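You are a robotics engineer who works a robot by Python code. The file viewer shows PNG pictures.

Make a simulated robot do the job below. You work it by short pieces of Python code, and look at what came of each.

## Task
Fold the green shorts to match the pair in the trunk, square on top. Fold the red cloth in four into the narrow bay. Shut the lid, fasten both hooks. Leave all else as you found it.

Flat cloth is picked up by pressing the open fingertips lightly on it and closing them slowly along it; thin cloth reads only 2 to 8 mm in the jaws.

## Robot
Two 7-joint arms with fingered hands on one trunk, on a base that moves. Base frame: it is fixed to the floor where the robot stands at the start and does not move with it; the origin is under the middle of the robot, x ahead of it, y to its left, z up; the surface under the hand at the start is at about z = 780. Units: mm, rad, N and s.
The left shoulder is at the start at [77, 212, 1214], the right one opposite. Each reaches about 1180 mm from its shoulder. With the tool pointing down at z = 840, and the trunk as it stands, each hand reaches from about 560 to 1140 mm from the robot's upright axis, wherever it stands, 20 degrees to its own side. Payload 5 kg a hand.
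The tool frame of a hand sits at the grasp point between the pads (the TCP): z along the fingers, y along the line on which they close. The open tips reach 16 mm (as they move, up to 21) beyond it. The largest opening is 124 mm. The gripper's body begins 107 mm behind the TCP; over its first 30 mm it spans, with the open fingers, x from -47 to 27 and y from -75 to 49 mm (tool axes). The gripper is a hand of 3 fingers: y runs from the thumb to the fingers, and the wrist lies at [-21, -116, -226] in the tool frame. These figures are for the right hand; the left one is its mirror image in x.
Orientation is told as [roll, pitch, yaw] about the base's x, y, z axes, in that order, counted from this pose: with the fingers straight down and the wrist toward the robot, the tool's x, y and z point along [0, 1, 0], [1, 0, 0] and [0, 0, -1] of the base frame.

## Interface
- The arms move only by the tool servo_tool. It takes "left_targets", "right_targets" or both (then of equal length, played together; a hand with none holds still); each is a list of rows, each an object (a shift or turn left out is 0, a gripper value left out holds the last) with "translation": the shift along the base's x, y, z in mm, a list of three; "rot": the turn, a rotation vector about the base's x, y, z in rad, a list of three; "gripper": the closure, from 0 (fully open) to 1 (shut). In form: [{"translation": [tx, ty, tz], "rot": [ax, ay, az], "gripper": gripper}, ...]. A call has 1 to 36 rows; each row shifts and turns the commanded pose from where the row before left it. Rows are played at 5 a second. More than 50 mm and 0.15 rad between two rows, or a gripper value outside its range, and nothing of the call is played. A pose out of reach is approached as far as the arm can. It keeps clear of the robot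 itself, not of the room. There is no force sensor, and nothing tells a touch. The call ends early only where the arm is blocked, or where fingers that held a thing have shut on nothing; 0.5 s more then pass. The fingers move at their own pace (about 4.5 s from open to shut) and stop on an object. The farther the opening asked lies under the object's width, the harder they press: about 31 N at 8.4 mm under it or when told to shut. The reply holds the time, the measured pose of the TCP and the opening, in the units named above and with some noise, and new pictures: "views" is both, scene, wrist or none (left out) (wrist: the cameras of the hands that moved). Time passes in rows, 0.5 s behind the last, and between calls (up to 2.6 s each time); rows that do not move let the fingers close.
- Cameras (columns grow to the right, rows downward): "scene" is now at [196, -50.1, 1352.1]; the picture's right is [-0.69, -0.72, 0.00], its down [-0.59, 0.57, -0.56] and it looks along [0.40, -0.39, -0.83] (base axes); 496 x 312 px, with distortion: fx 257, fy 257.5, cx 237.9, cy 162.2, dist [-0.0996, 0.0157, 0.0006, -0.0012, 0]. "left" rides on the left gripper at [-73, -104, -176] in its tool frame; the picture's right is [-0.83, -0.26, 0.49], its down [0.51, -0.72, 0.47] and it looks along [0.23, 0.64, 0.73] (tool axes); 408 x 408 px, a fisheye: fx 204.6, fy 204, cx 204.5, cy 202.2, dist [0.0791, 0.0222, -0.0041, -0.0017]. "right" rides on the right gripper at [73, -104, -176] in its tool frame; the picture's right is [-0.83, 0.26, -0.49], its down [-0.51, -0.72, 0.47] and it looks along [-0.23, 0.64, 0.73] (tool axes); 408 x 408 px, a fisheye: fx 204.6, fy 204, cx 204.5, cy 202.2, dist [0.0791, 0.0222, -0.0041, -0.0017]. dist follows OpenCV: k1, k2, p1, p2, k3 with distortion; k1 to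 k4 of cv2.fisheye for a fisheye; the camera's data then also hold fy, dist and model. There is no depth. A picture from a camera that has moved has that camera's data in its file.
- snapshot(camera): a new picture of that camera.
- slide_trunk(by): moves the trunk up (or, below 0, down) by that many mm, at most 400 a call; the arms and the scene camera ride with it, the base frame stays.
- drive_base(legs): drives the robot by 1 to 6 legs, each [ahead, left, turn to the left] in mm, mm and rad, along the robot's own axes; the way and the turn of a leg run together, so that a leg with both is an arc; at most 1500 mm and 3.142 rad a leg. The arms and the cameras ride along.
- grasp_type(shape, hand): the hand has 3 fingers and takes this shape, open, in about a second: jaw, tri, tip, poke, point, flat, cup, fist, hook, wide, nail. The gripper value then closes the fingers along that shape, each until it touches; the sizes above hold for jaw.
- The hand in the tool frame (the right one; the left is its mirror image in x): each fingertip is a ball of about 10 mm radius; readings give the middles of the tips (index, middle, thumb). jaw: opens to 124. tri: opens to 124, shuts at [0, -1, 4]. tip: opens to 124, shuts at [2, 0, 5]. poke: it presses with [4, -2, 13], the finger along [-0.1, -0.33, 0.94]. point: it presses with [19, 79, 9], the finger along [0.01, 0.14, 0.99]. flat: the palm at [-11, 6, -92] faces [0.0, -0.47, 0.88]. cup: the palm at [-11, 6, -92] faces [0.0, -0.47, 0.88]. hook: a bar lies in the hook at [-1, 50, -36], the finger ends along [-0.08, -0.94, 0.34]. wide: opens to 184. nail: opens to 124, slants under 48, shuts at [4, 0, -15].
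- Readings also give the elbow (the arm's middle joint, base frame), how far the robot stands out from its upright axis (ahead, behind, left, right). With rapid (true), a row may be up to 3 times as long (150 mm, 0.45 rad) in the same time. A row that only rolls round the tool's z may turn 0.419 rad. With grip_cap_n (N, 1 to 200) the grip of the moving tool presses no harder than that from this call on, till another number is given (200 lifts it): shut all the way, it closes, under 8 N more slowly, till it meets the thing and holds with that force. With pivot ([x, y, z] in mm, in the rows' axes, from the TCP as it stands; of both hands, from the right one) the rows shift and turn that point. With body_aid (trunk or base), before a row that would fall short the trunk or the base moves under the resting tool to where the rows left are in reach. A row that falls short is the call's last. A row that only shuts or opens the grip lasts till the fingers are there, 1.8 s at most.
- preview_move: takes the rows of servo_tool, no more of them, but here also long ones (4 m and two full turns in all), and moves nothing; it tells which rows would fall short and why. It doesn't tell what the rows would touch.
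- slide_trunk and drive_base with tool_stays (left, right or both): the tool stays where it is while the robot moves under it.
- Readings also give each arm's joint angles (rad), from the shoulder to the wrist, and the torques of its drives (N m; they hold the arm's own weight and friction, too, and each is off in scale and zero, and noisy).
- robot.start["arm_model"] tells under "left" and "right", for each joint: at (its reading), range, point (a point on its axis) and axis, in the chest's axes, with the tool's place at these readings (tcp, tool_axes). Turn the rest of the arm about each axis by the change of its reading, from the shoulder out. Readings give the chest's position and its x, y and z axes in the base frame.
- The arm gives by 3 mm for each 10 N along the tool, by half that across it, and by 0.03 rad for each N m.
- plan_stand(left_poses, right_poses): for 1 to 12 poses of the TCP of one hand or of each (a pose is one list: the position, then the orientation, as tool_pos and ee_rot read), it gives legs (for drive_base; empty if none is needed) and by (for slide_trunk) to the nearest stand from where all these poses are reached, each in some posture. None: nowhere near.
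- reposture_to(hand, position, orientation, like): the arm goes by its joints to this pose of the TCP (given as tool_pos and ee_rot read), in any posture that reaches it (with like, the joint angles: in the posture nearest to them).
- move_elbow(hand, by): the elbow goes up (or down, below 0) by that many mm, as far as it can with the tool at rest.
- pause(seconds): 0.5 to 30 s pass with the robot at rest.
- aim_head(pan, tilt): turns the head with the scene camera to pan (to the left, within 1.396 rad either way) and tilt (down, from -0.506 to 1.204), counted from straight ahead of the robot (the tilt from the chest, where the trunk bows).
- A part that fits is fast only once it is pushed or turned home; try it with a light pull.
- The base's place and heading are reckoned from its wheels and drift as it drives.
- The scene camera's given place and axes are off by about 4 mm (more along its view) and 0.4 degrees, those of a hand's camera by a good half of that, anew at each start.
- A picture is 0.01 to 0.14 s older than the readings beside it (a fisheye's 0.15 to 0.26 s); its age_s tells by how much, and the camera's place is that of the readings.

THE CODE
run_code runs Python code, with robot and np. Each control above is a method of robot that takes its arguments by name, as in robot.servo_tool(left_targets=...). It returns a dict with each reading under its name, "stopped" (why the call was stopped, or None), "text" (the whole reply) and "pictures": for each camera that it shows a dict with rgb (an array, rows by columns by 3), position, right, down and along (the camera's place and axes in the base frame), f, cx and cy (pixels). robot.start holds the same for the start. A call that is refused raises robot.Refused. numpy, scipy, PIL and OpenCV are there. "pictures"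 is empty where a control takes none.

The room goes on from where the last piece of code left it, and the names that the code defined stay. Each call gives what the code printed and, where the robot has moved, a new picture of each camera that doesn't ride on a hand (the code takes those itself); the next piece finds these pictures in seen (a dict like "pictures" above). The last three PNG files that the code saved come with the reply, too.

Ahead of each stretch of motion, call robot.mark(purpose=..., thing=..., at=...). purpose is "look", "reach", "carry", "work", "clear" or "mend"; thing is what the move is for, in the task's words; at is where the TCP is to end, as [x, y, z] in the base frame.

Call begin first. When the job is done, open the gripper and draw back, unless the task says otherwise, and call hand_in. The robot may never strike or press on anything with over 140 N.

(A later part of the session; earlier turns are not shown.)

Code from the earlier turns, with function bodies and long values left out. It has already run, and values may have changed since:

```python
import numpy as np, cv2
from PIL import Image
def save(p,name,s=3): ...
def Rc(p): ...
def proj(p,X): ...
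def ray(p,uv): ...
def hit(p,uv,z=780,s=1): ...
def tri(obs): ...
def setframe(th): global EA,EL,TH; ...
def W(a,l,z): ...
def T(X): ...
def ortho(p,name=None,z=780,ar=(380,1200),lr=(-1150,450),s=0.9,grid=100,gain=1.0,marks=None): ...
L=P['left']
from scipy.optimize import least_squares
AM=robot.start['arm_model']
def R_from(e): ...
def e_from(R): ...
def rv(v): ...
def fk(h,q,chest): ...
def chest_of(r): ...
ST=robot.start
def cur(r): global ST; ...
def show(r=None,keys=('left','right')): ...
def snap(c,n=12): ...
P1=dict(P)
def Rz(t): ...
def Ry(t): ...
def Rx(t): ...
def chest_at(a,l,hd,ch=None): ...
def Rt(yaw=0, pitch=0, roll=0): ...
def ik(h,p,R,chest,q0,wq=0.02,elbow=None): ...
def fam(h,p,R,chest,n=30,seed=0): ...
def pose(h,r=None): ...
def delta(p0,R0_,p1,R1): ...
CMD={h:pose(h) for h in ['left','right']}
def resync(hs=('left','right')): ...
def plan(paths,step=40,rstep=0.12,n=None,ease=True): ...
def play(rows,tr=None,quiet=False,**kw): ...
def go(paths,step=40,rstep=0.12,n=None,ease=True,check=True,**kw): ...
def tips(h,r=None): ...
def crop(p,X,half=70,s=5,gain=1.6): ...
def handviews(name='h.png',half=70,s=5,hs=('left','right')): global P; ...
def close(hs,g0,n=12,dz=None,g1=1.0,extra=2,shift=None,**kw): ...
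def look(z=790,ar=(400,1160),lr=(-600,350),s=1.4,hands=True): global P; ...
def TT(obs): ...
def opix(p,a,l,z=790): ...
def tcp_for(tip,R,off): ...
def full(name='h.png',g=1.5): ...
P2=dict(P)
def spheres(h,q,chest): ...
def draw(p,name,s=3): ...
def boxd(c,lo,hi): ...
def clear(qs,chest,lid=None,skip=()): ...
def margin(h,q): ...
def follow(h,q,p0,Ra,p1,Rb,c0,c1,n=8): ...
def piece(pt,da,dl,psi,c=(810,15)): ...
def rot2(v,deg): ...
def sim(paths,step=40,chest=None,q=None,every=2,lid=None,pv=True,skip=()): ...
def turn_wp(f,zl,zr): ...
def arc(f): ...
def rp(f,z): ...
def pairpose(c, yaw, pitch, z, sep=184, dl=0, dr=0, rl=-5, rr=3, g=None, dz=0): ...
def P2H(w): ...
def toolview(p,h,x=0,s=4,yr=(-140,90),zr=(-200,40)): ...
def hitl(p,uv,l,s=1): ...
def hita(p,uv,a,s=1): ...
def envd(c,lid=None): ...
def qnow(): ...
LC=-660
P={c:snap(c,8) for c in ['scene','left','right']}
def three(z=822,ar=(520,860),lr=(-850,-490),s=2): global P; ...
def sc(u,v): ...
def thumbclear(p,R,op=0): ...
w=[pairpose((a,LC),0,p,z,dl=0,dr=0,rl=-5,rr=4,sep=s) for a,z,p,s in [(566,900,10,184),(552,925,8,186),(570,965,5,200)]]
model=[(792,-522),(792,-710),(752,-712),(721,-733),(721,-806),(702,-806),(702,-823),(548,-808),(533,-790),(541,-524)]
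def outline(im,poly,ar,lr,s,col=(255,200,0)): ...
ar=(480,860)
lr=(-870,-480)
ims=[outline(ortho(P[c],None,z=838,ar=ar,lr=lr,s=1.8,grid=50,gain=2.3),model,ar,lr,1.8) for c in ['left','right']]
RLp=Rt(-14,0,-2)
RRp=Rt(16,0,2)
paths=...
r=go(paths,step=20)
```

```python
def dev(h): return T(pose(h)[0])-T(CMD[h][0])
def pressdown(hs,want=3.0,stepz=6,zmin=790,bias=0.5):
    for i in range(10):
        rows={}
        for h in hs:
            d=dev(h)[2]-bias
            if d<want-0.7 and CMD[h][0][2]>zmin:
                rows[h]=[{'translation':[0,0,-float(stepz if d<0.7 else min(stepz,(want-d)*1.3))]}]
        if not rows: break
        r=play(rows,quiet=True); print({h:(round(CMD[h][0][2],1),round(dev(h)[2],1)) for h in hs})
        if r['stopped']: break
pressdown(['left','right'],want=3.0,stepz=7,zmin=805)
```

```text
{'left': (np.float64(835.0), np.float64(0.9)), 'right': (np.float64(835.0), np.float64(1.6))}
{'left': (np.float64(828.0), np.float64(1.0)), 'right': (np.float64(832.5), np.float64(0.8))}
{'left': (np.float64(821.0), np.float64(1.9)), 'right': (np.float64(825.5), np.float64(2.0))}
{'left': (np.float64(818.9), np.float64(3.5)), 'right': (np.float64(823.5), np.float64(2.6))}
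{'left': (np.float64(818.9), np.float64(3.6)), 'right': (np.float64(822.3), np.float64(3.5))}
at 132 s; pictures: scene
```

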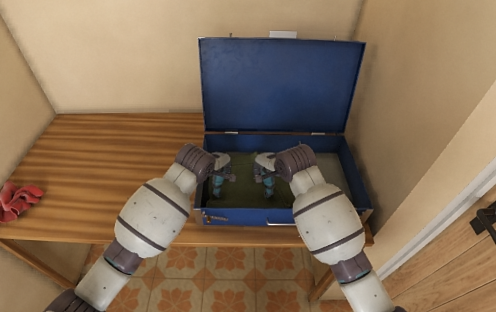

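```python
r=play({h:[{'translation':list(EA*17/4+EL*2/4)}]*4 for h in ['left','right']})
robot.mark(purpose='clear',thing='green shorts',at=list(W(620,-750,970)))
paths={'left':[(W(657,-570,870),RLp,0.47),(W(600,-550,970),Rt(-5,5,-3),0.47)],'right':[(W(657,-714,870),RRp,0.47),(W(600,-760,970),Rt(5,5,3),0.47)]}
r=go(paths,step=28)
three()
ar=(480,860);lr=(-870,-480)
ims=[outline(ortho(P[c],None,z=825,ar=ar,lr=lr,s=1.8,grid=50,gain=2.3),model,ar,lr,1.8) for c in ['left','right']]
Image.fromarray(np.hstack(ims)).save('o1.png')
```

```text
t 134.0 stopped None base [-333.2, -535.8, -0.481] chest [-337.1, -531.1, 1369.6] travel [-549.0, 15.0]
left T [ 656.2 -572.1  821.8] rot [-0.033, -0.002, -0.731] w 66.2 elbow [ 181. -291.  953.] q [0.585, 0.298, -0.56, 1.672, 0.286, -1.232, 0.358] tq [28.85, 4.18, 10.27, 13.77, -0.47, 0.96, 0.11]
right T [ 655.5 -713.9  825.4] rot [0.04, -0.002, -0.211] w 64.5 elbow [ 158. -939.  935.] q [0.508, 0.243, -0.374, 1.696, 0.298, -1.264, 0.157] tq [25.8, 3.32, 11.36, 14.65, -0.32, 0.95, 0.04]
  left meas-cmd [-0.8 -2.1  2.9] [ 0.    -0.003  0.002] tips [[-7.8, 42.1, 4.3], [16.1, 42.7, 5.2], [0.5, -44.5, 3.6]]
  right meas-cmd [-1.5  0.1  3.1] [ 0.005 -0.003 -0.002] tips [[8.2, 42.4, 4.2], [-15.6, 41.8, 4.3], [-0.5, -43.8, 3.2]]
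t 136.3 stopped None base [-333.1, -535.8, -0.481] chest [-335.1, -532.0, 1369.6] travel [-549.0, 15.0]
left T [ 600.7 -551.5  970.6] rot [-0.047, -0.089, -0.579] w 64.8 elbow [ 172. -271.  955.] q [0.567, 0.339, -0.49, 2.056, 0.206, -1.536, 0.536] tq [27.81, 5.14, 10.82, 13.98, -0.52, 0.94, 0.15]
right T [ 600.1 -759.8  970.7] rot [0.058, -0.087, -0.4] w 66.4 elbow [ 138. -963.  933.] q [0.466, 0.284, -0.267, 2.084, 0.225, -1.539, 0.34] tq [23.91, 5.43, 9.7, 12.98, -0.43, 1.29, 0.14]
  left meas-cmd [ 0.7 -1.5  0.6] [ 0.004 -0.004 -0.003] tips [[-8.9, 41.7, 5.0], [16.7, 42.3, 5.3], [-0.5, -43.0, 3.1]]
  right meas-cmd [0.1 0.2 0.7] [ 0.005 -0.002  0.002] tips [[8.7, 43.1, 5.3], [-14.9, 42.4, 4.9], [-0.2, -44.0, 3.8]]
at 136 s; pictures: scene, h.png, scene.png, o1.png
```

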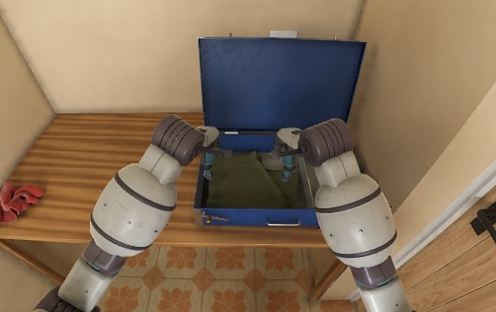

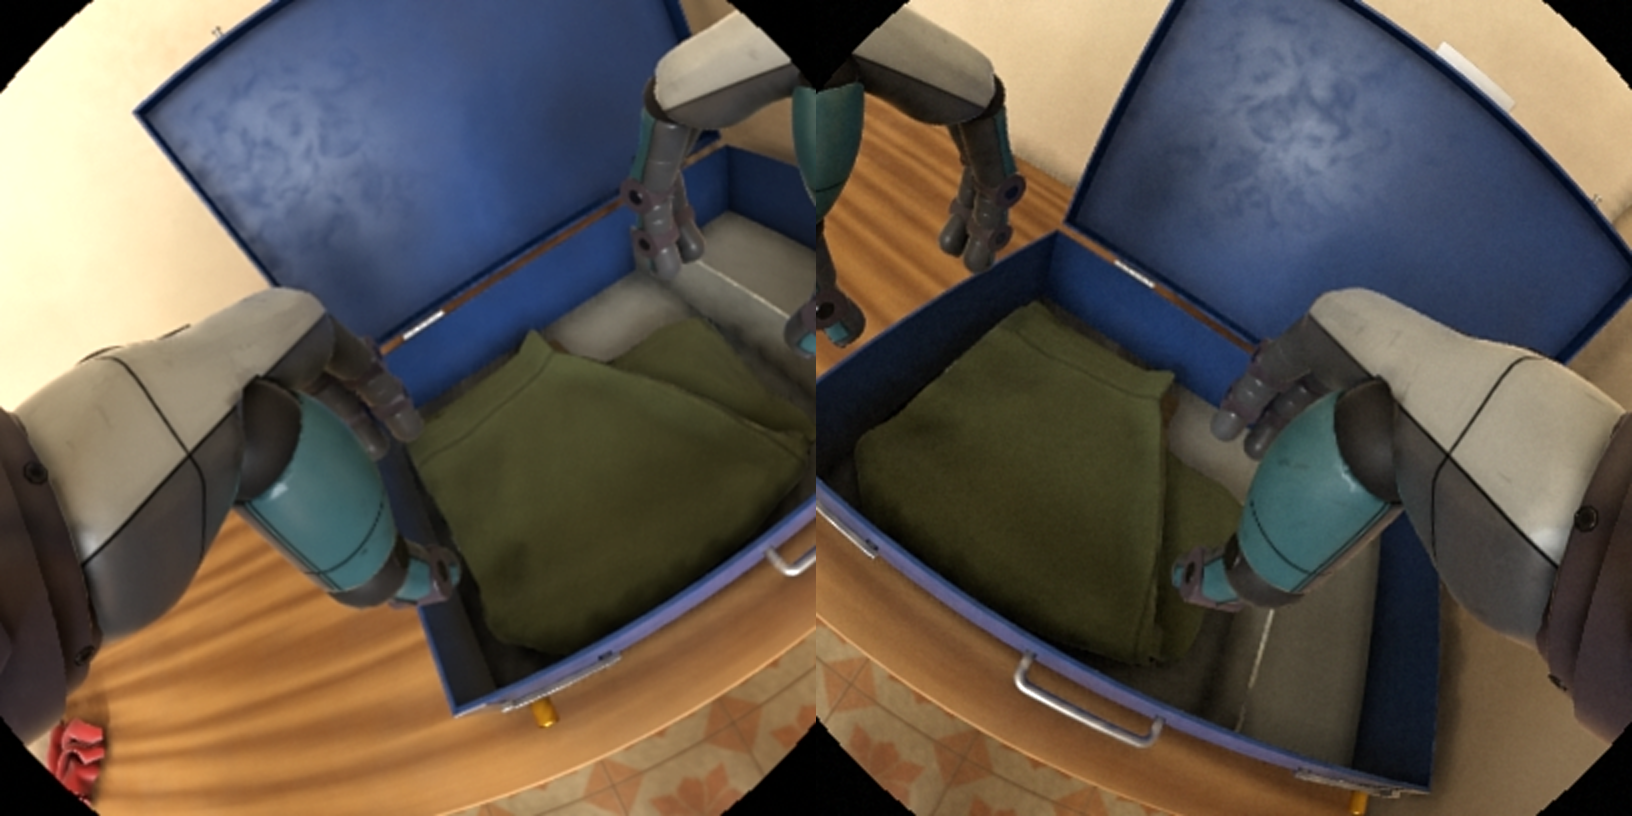

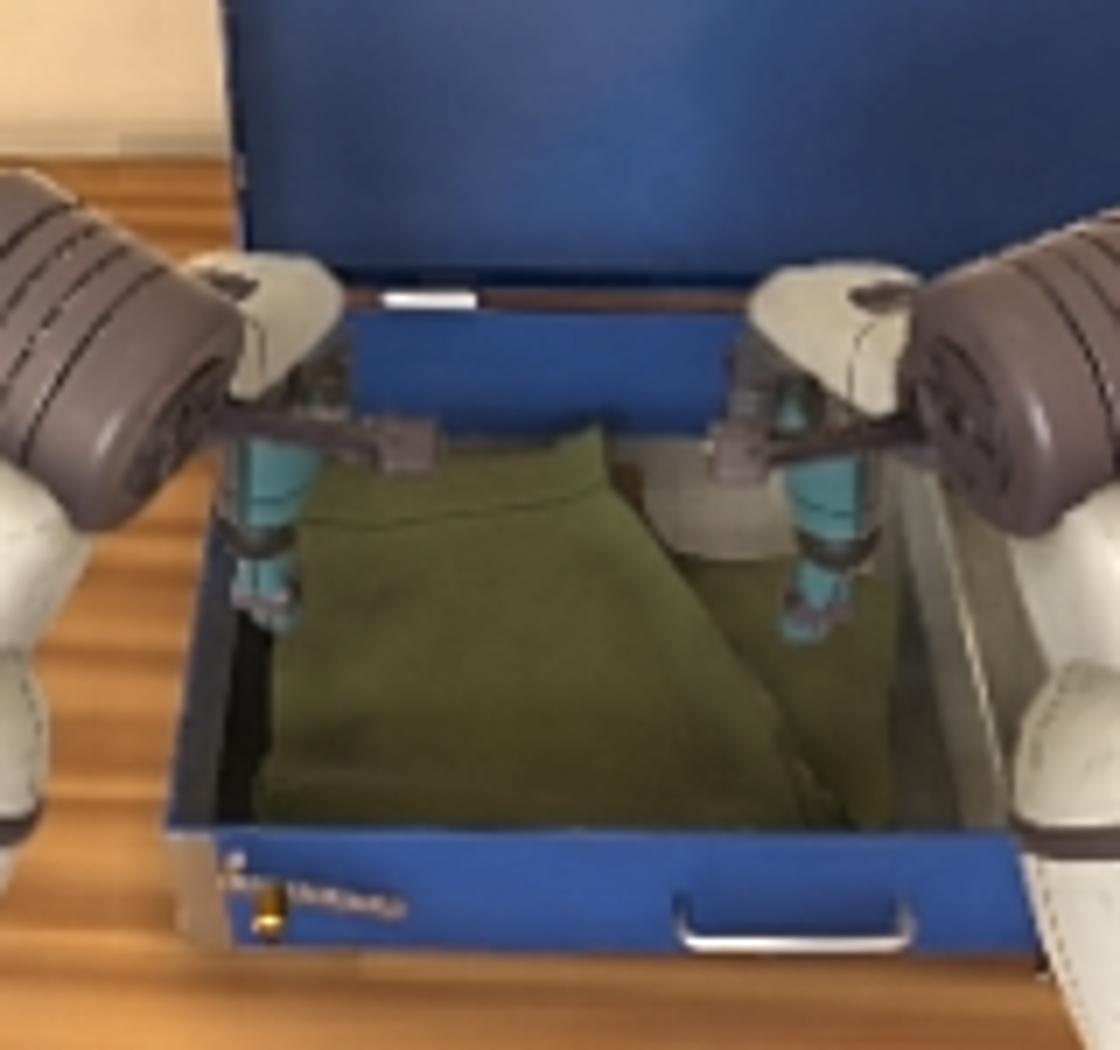

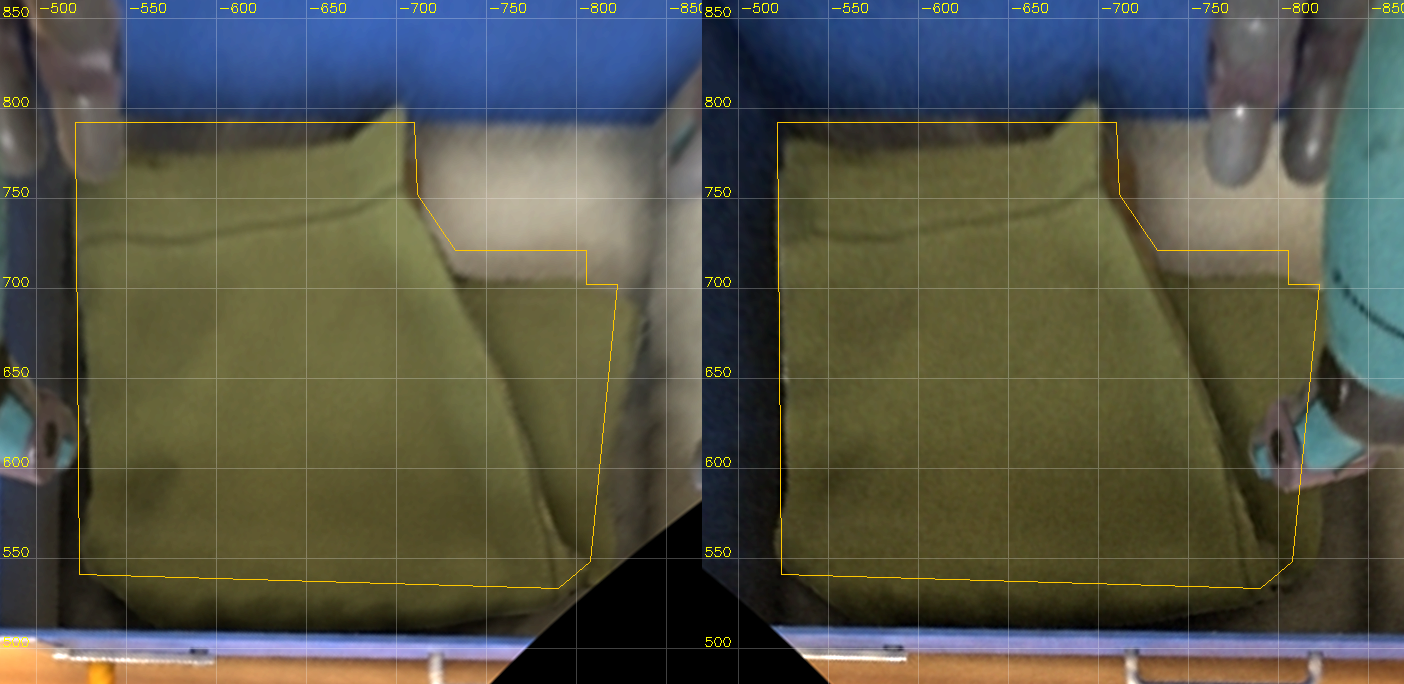

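```python
robot.mark(purpose='reach',thing='red cloth',at=list(W(600,-200,970)))
r=cur(robot.drive_base(legs=[[0,350,0]])); show(); resync()
r=cur(robot.aim_head(pan=0.3,tilt=0.8))
P={c:snap(c,16) for c in ['scene','left','right']}; P6=dict(P)
def cropat(p,X,half,s,g=1.5): return crop(p,X,half,s,g)
Image.fromarray(np.hstack([cropat(L,W(580,200,810),65,6,1.8),cropat(P['scene'],W(580,200,810),39,10,1.4)])).save('c.png')
Image.fromarray(np.hstack([cropat(P1['left'],W(580,200,810),65,6,1.8),cropat(P2['scene'],W(580,200,810),39,10,1.4)])).save('c2.png')
```

```text
t 140.0 stopped None base [-177.8, -235.0, -0.47] chest [-182.0, -233.6, 1369.5] travel [-549.0, 15.0]
left T [ 595.6 -214.1  970.8] rot [-0.047, -0.087, -0.578] w 64.8 elbow [167.  67. 955.] q [0.567, 0.34, -0.49, 2.056, 0.206, -1.536, 0.534] tq [28.2, 5.86, 10.01, 14.29, -0.73, 0.88, 0.21]
right T [ 595.7 -422.4  970.7] rot [0.057, -0.087, -0.396] w 66.4 elbow [ 136. -625.  933.] q [0.466, 0.284, -0.267, 2.084, 0.225, -1.539, 0.339] tq [22.82, 4.84, 10.16, 13.39, -0.34, 1.31, 0.15]
at 141 s; pictures: scene, c.png, c2.png
```

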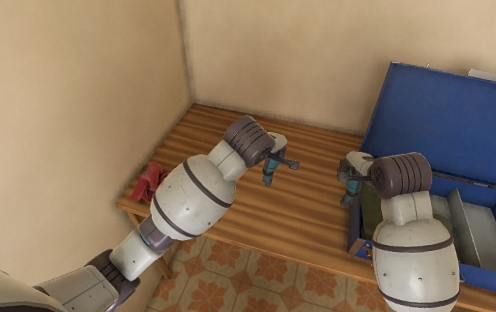

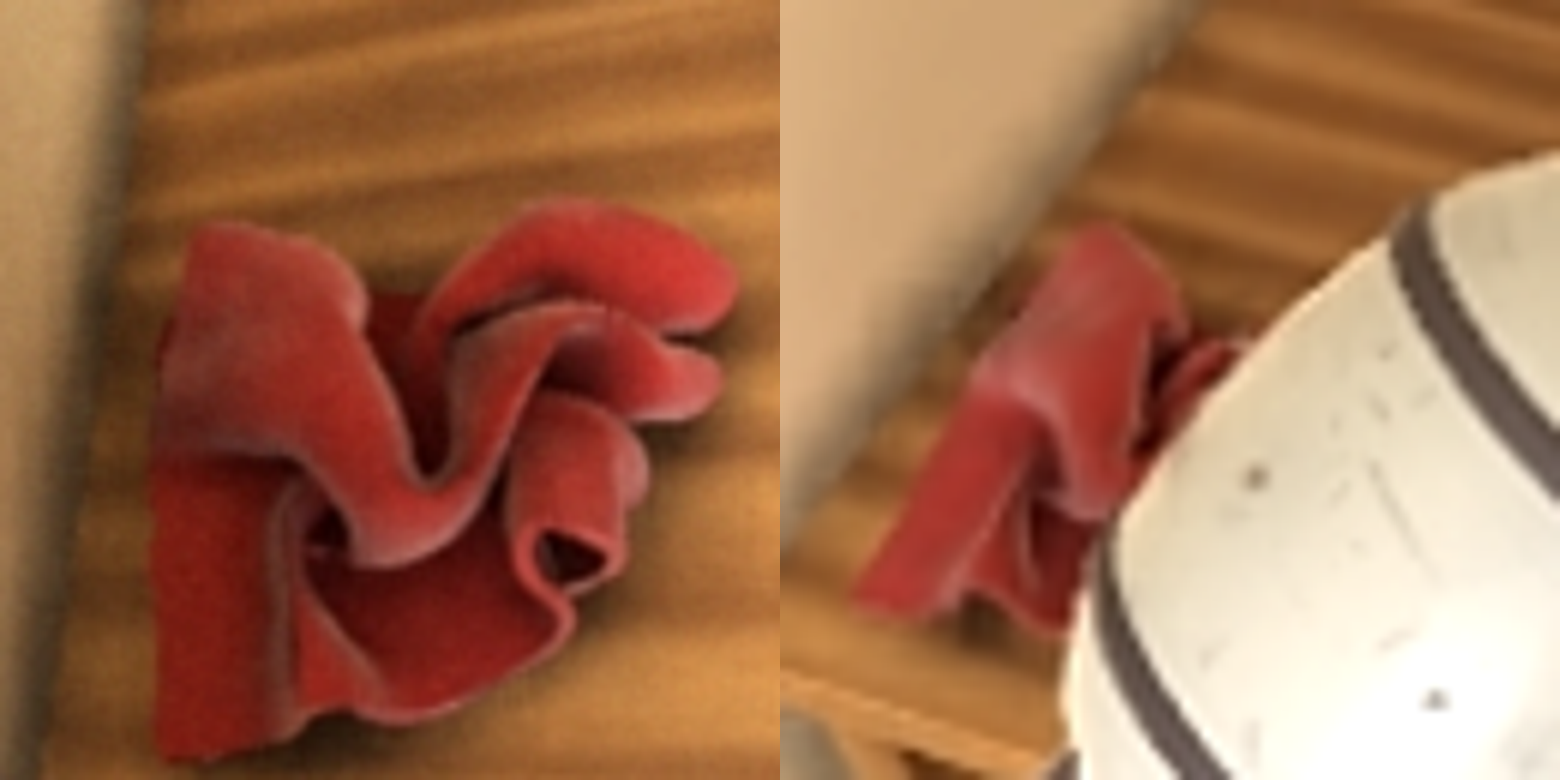

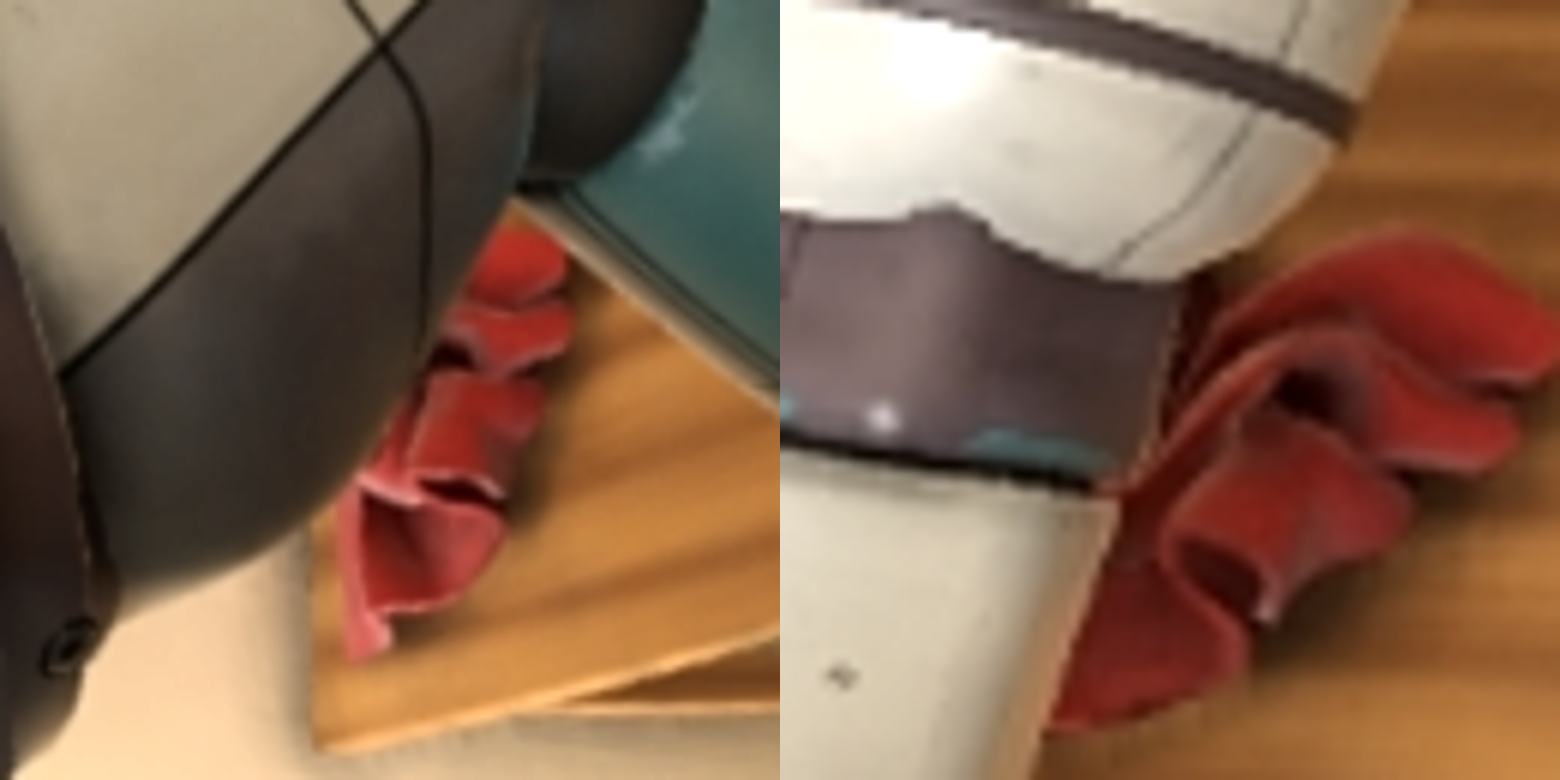

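```python
def cp(p,X,half,s,u,v):
    c=np.round(proj(p,X)); return (p,((u+.5)/s-.5+c[0]-half,(v+.5)/s-.5+c[1]-half),1)
X0=W(580,200,810)
print('A',TT([cp(L,X0,65,6,163,757),cp(P1['left'],X0,65,6,348,660),cp(P6['scene'],X0,39,10,855-780,603)]))
print('A table',T(hit(*cp(L,X0,65,6,163,757)[:2],786)).round(),T(hit(*cp(P1['left'],X0,65,6,348,660)[:2],786)).round(),T(hit(*cp(P6['scene'],X0,39,10,75,603)[:2],786)).round())
print('ridge front end',TT([cp(L,X0,65,6,300,722),cp(P1['left'],X0,65,6,365,612)]))
print('loop',TT([cp(L,X0,65,6,620,575),cp(P1['left'],X0,65,6,503,497),cp(P2['scene'],X0,39,10,1272-780,612)]))
print('far left',TT([cp(L,X0,65,6,205,225),cp(P6['scene'],X0,39,10,1105-780,225)]))
print(T(np.array(ST['robot x, y, heading'][:2]+[0])),T(ST['chest position']))
CH1=(np.array([0.,0,1369.5]),Ry(0.183))
c0=chest_of(ST); b=T(ST['chest position'])
for stand in [(b[0],b[1],0),(b[0],b[1],20),(b[0],b[1],35)]:
  for yaw,roll in [(10,10),(25,8)]:
    c1=chest_at(*stand,ch=CH1)
    q,e,pts=follow('left',np.array(ST['left_joint angles']),*pose('left'),W(505,250,800),Rt(yaw,0,roll),c0,c1,8)
    print(stand[2],yaw,roll,round(e),q.round(2),T(pts[3]).round(),clear({'left':q},c1))
```

```text
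A (array([480., 278., 780.]), [2.9, 4.7, 5.3])
A table [478. 272. 786.] [482. 271. 786.] [472. 276. 786.]
ridge front end (array([487., 224., 806.]), [4.8, 4.8])
loop (array([518., 141., 802.]), [2.0, 2.9, 4.1])
far left (array([628., 250., 840.]), [1.8, 1.8])
[ -46.627 -290.606    0.   ] [ -51.02  -290.224 1369.5  ]
0 10 10 0 [ 0.06  0.61  0.16  1.83  0.35 -1.14  0.17] [-46. 200. 975.] {'left': (26, 'fa-lwall')}
0 25 8 0 [ 0.08  0.65  0.08  1.84  0.22 -1.23  0.53] [-36. 213. 985.] {'left': (28, 'hd-lwall')}
20 10 10 0 [ 0.44  0.45 -0.22  1.66  0.3  -1.17  0.03] [-39. 151. 954.] {'left': (39, 'hd-lwall')}
20 25 8 0 [ 0.45  0.44 -0.27  1.67  0.15 -1.25  0.35] [-31. 150. 954.] {'left': (28, 'hd-lwall')}
35 10 10 0 [ 0.69  0.38 -0.62  1.51  0.35 -1.1   0.09] [-44. 164. 985.] {'left': (38, 'fa-lwall')}
35 25 8 0 [ 0.68  0.32 -0.59  1.51  0.18 -1.2   0.35] [-33. 143. 975.] {'left': (28, 'hd-lwall')}
at 141 s; pictures: none, as the robot has not moved
```

```python
RA=Rt(12,0,9)
robot.mark(purpose='reach',thing='red cloth',at=list(W(502,248,797)))
paths={'left':[(W(545,20,940),Rt(5,3,3),0.62),(W(515,170,900),Rt(10,2,8),0.62)]}
qs=sim(paths,every=3,pv=False)
r=go(paths,step=40)
print(clear(qnow(),chest_of(ST)))
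qs=sim({'left':[(W(502,245,845),RA,0.62),(W(502,248,797),RA,0.62)]},pv=False)
P={c:snap(c,12) for c in ['scene','left','right']}; full()
ortho(P['left'],'o1.png',z=790,ar=(420,720),lr=(60,340),s=3.5,grid=20,gain=1.8)
```

```text
2  l [ 576 -125  963] e0 m(0.39, 4) el[124 105 952] [(142, 'el-lwall'), (134, 'hd-tl'), (140, 'hd-hd')]
5  l [553 -20 947] e0 m(0.37, 4) el[ 70 147 955] [(100, 'el-lwall'), (134, 'hd-tl'), (230, 'hd-hd')]
8  l [532  84 926] e0 m(0.39, 4) el[ 18 179 964] [(68, 'el-lwall'), (134, 'hd-tl'), (321, 'hd-hd')]
11  l [515 170 900] e0 m(0.46, 4) el[-18 193 970] [(54, 'el-lwall'), (134, 'hd-tl'), (399, 'hd-hd')]
STOPPED stopped in row 12 (left hand): the arm was blocked; the commanded pose is now the measured one
t 143.9 stopped stopped in row 12 (left hand): the arm was blocked; the commanded pose is now the measured one base [-177.7, -234.8, -0.47] chest [-181.6, -233.2, 1369.8] travel [-549.0, 14.0]
left T [522.6 137.7 910.2] rot [0.115, -0.037, -0.333] w 47.5 elbow [  -6.  248. 1016.] q [0.166, 0.752, -0.042, 2.077, 0.38, -1.342, 0.476] tq [16.97, 26.96, 14.56, 13.25, -0.72, 0.78, 0.14]
  left meas-cmd [  7.6 -32.3  10.2] [-0.024  0.006 -0.02 ] tips [[-9.1, 32.2, 4.6], [16.4, 33.1, 5.3], [0.1, -34.3, 3.2]]
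{'left': (0, 'el-lwall'), 'right': (132, 'hd-tl'), 'arms': (371, 'hd-hd')}
1  l [503 238 862] e0 m(0.57, 4) el[ -44  242 1010] [(5, 'el-lwall'), (132, 'hd-tl'), (444, 'ua-ua')]
3  l [502 248 797] e0 m(0.68, 4) el[ -50  238 1007] [(9, 'el-lwall'), (132, 'hd-tl'), (443, 'ua-ua')]
at 144 s; pictures: scene, h.png, o1.png
```

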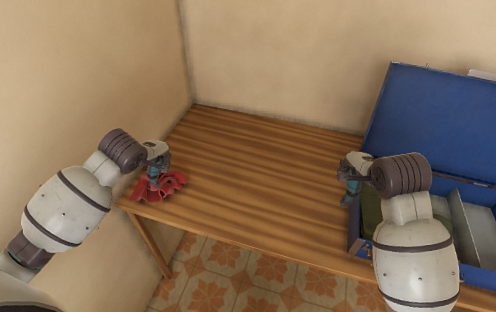

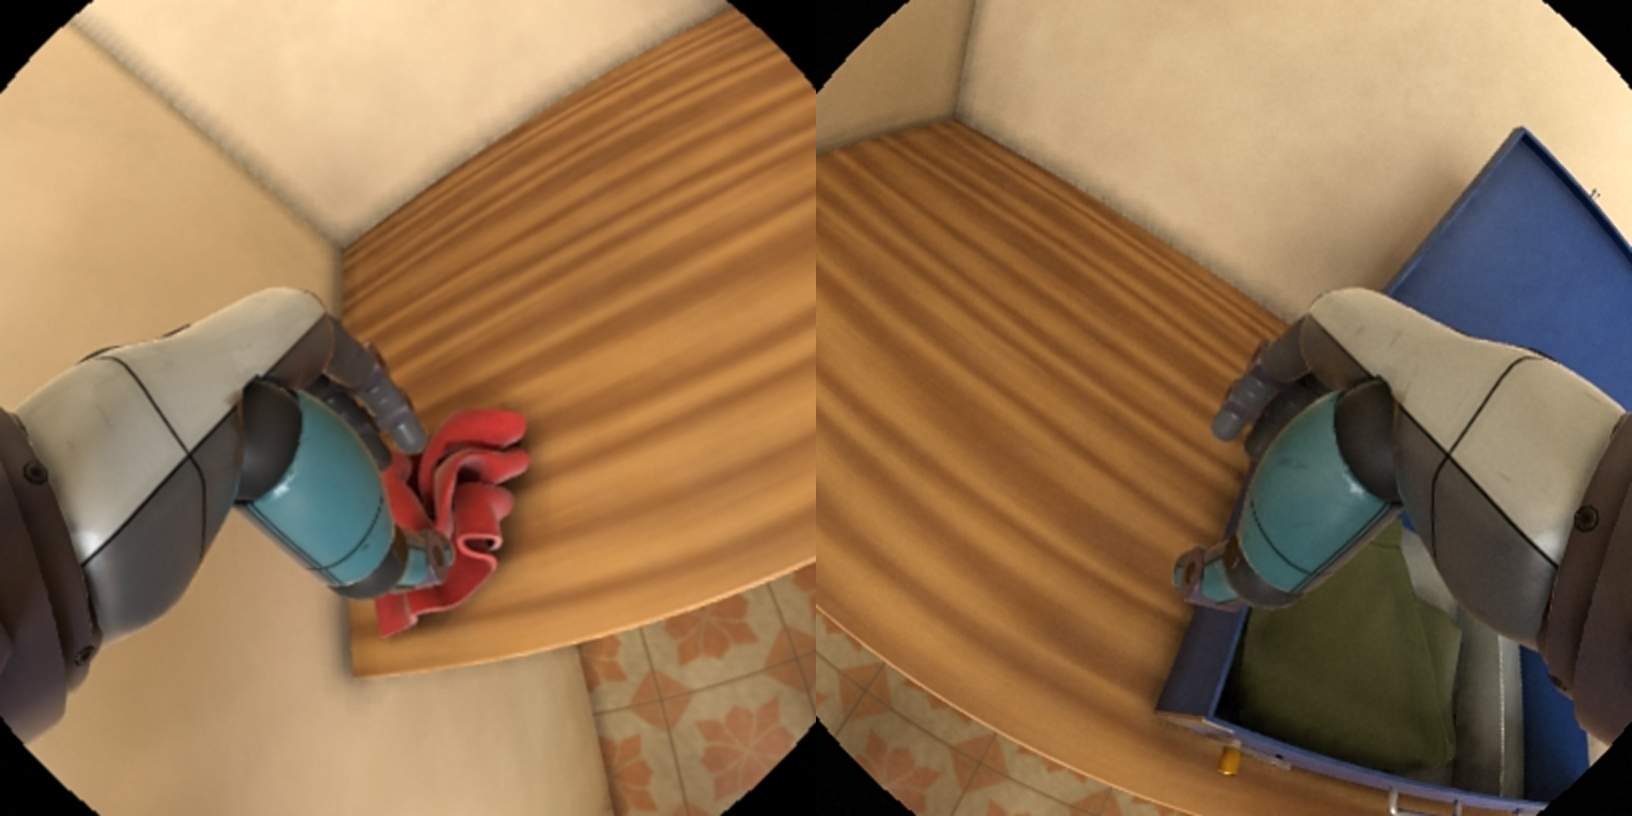

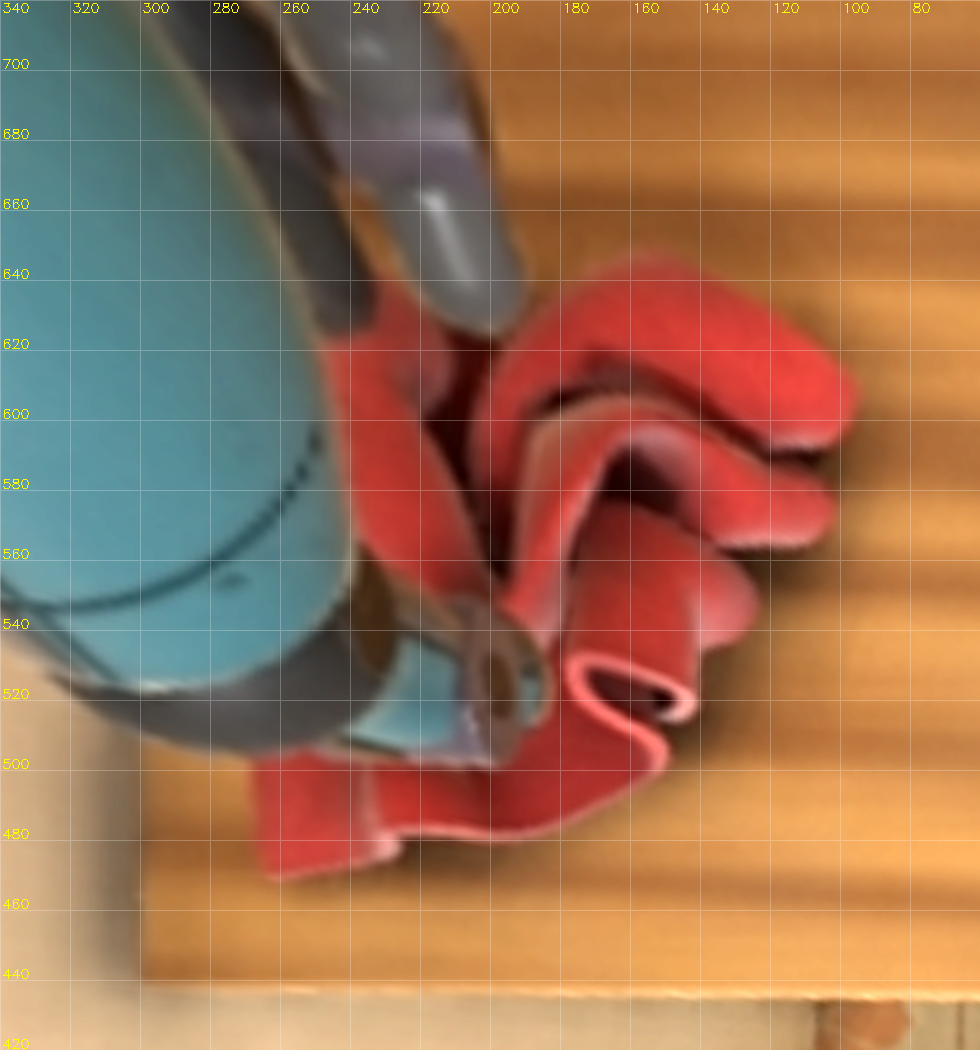

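```python
resync()
def swivel(h,q,p,R,chest,dq):
    # family along joint 2
    rg=np.array(AM[h]['range']); out=[]
    for t in dq:
        def f(x):
            qq=np.r_[x[0],t,x[1:]]; pp,RR,_,_=fk(h,qq,chest); return np.r_[pp-p,cv2.Rodrigues(RR@R.T)[0].ravel()*300]
        s=least_squares(f,np.r_[q[0],q[2:]]); q=np.r_[s.x[0],t,s.x[1:]]; out.append((q,T(fk(h,q,chest)[2][3]).round(),round(s.cost,2)))
    return out
for q,el,c in swivel('left',qnow()['left'],*pose('left'),chest_of(ST),[0.75,0.6,0.5,0.4,0.3,0.2,0.1]): print(q.round(2),el,c)
```

```text
[ 0.17  0.75 -0.04  2.08  0.38 -1.34  0.47] [  -5.  246. 1015.] 0.0
[ 0.17  0.6   0.06  2.08  0.33 -1.4   0.32] [ -5. 193. 973.] 0.0
[ 0.18  0.5   0.12  2.08  0.29 -1.43  0.22] [ -0. 155. 949.] 0.0
[ 0.2   0.4   0.18  2.08  0.25 -1.46  0.11] [  7. 114. 929.] 0.0
[ 0.22  0.3   0.24  2.08  0.2  -1.48  0.  ] [ 18.  71. 914.] 0.0
[ 0.25  0.2   0.31  2.08  0.15 -1.5  -0.11] [ 31.  27. 903.] 0.0
[ 0.28  0.1   0.37  2.08  0.1  -1.52 -0.22] [ 48. -17. 898.] 0.0
at 144 s; pictures: none, as the robot has not moved
```

```python
robot.mark(purpose='mend',thing='red cloth',at=list(pose('left')[0]))
r=cur(robot.move_elbow(hand='left',by=-100)); show(keys=['left']); resync(['left'])
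assert T(ST['left_elbow'])[1]<130
robot.mark(purpose='reach',thing='red cloth',at=list(W(496,240,797)))
RA=Rt(10,0,9)
r=go({'left':[(W(503,215,875),RA,0.62),(W(496,240,835),RA,0.62)]},step=22)
print(clear(qnow(),chest_of(ST)))
P={c:snap(c,12) for c in ['scene','left','right']}
ortho(P['left'],'o1.png',z=788,ar=(420,640),lr=(120,340),s=4,grid=20,gain=1.8,marks=tips('left'))
```

```text
t 145.8 stopped None base [-177.6, -234.7, -0.47] chest [-181.2, -231.7, 1369.9] travel [-549.0, 14.0]
left T [522.  138.2 910.2] rot [0.115, -0.039, -0.335] w 47.5 elbow [ 15.  79. 916.] q [0.213, 0.318, 0.232, 2.079, 0.209, -1.48, 0.021] tq [17.92, 16.51, 7.4, 15.34, -0.22, 1.04, 0.19]
t 147.5 stopped None base [-177.6, -234.7, -0.47] chest [-181.2, -232.0, 1369.9] travel [-549.0, 14.0]
left T [495.8 240.5 835. ] rot [0.154, -0.002, -0.314] w 47.5 elbow [-28. 113. 926.] q [0.12, 0.386, 0.34, 1.911, 0.297, -1.302, -0.075] tq [15.38, 20.89, 9.23, 16.31, -0.11, 1.0, 0.2]
  left meas-cmd [-0.2  0.5  0. ] [-0.004 -0.001  0.   ] tips [[-9.1, 32.2, 4.6], [16.4, 33.1, 5.3], [0.1, -34.3, 3.2]]
{'left': (47, 'hd-lwall'), 'right': (135, 'hd-tl'), 'arms': (404, 'ua-ua')}
at 147 s; pictures: scene, o1.png
```

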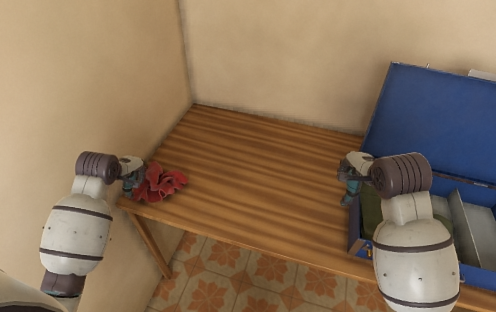

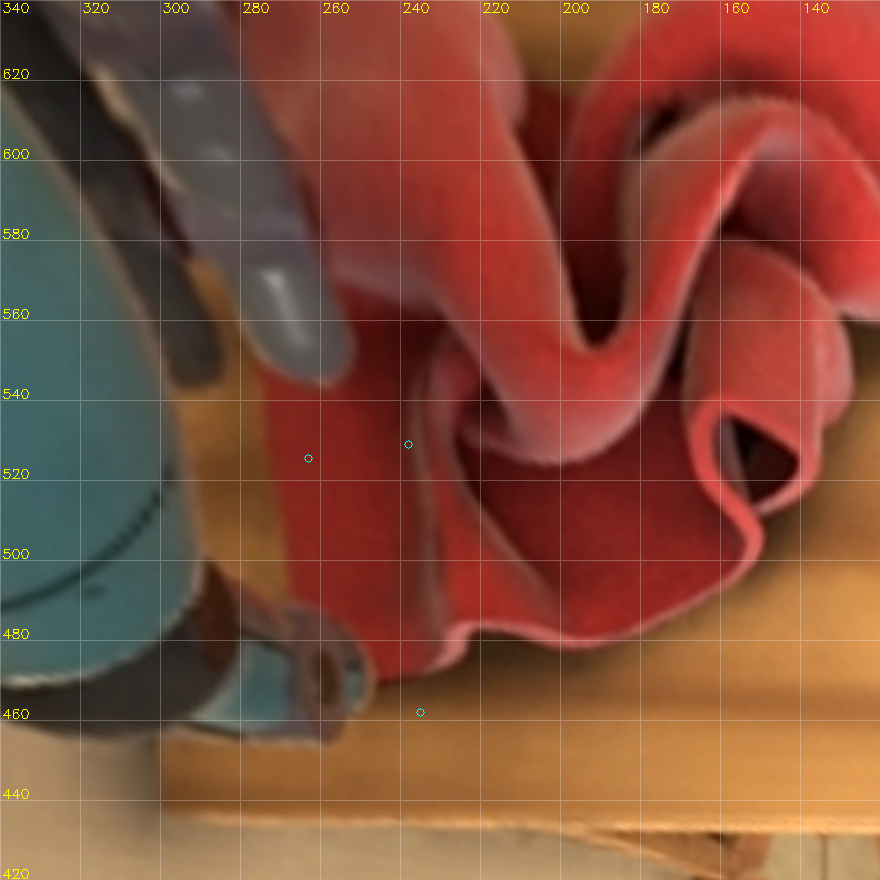

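```python
RA=Rt(3,0,8)
r=go({'left':[(W(498,247,812),RA,None),(W(498,247,796),RA,None)]},step=13)
pressdown(['left'],want=2.2,stepz=3,zmin=788,bias=0.2)
robot.mark(purpose='work',thing='red cloth',at=list(W(498,247,797)))
r=close(['left'],0.62,n=10)
handviews(half=90,s=5,hs=('left',))
```

```text
t 148.7 stopped None base [-177.6, -234.7, -0.47] chest [-181.7, -232.1, 1370.0] travel [-549.0, 14.0]
left T [498.4 247.  796.9] rot [0.141, -0.005, -0.436] w 47.5 elbow [-39. 126. 932.] q [0.094, 0.419, 0.33, 1.82, 0.419, -1.185, -0.199] tq [14.04, 21.44, 10.26, 15.53, 0.16, 0.67, 0.2]
  left meas-cmd [ 0.4 -0.   0.9] [-0.001 -0.005  0.   ] tips [[-7.7, 32.8, 5.1], [16.4, 33.1, 5.3], [0.1, -34.3, 3.2]]
{'left': (np.float64(793.0), np.float64(3.6))}
t 152.6 stopped None base [-177.6, -234.6, -0.47] chest [-181.9, -231.7, 1369.8] travel [-549.0, 14.0]
left T [499.1 247.9 797.2] rot [0.139, -0.007, -0.435] w 5.4 elbow [-38. 127. 933.] q [0.094, 0.419, 0.332, 1.819, 0.421, -1.185, -0.197] tq [9.76, 18.01, 7.56, 12.59, 0.52, -0.49, 0.15]
  left meas-cmd [1.1 0.9 4.2] [-0.004 -0.006  0.001] tips [[-9.8, 12.6, 4.4], [14.8, 9.5, 3.1], [-2.8, -7.4, 0.9]]
at 153 s; pictures: scene, h.png
```

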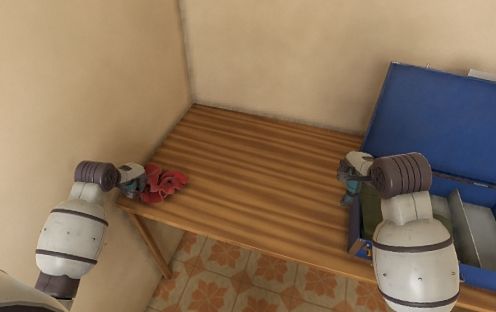

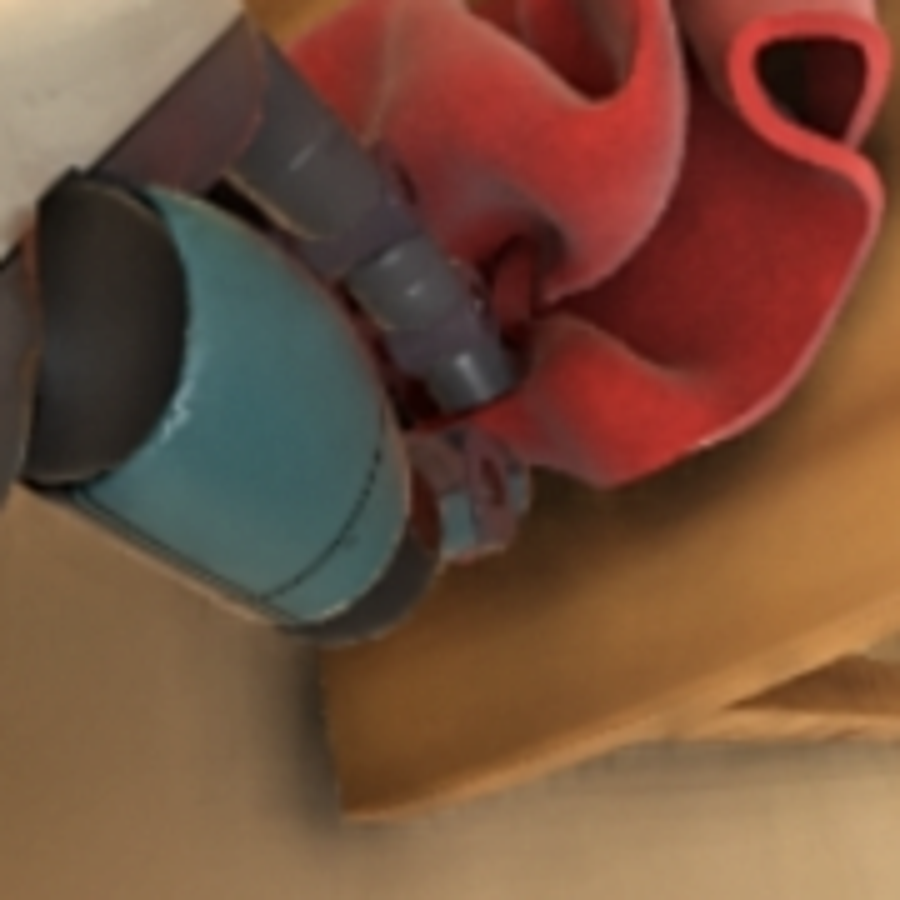

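```python
paths={'left':[(W(505,225,850),Rt(3,3,6),None),(W(560,110,1000),Rt(0,18,2),None),(W(700,-60,1150),Rt(-5,32,0),None),(W(760,-130,1230),Rt(-8,40,0),None)]}
qs=sim(paths,every=3,pv=False)
robot.mark(purpose='work',thing='red cloth',at=list(W(760,-130,1230)))
r=go(paths,step=32)
if r['stopped']: resync()
P={c:snap(c,8) for c in ['scene','left','right']}; full(); save(P['scene'],'scene.png',3)
```

```text
2  l [511 212 874] e0 m(0.55, 4) el[-35 136 937] [(52, 'fa-lwall'), (133, 'hd-tl'), (411, 'ua-ua')]
5  l [540 149 958] e0 m(0.41, 4) el[-14 140 939] [(85, 'fa-lwall'), (133, 'hd-tl'), (404, 'hd-hd')]
8  l [ 579   80 1029] e0 m(0.33, 4) el[ 33 140 944] [(107, 'el-lwall'), (133, 'hd-tl'), (341, 'hd-hd')]
11  l [ 637   10 1088] e0 m(0.36, 4) el[106 130 957] [(117, 'el-lwall'), (133, 'hd-tl'), (282, 'hd-hd')]
14  l [ 698  -58 1148] e0 m(0.43, 4) el[181 112 982] [(135, 'el-lwall'), (133, 'hd-tl'), (241, 'hd-hd')]
17  l [ 751 -120 1218] e0 m(0.52, 4) el[ 246   91 1015] [(156, 'el-lwall'), (133, 'hd-tl'), (228, 'hd-hd')]
18  l [ 760 -130 1230] e0 m(0.54, 4) el[ 256   87 1022] [(160, 'el-lwall'), (133, 'hd-tl'), (229, 'hd-hd')]
t 157.7 stopped None base [-177.6, -234.7, -0.47] chest [-181.6, -231.5, 1370.0] travel [-549.0, 14.0]
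left T [ 759.6 -130.  1230.4] rot [-0.005, -0.696, -0.625] w 2.4 elbow [255.  17. 995.] q [0.766, 0.206, -0.164, 1.977, 0.192, -1.173, 0.159] tq [37.01, 5.83, 7.24, 12.28, -0.1, 1.73, 0.27]
  left meas-cmd [-0.4  0.   0.4] [-0.002  0.004  0.   ] tips [[-6.9, 14.1, 4.2], [15.5, 6.8, 3.2], [-2.4, -5.7, 1.6]]
at 158 s; pictures: scene, h.png, scene.png
```

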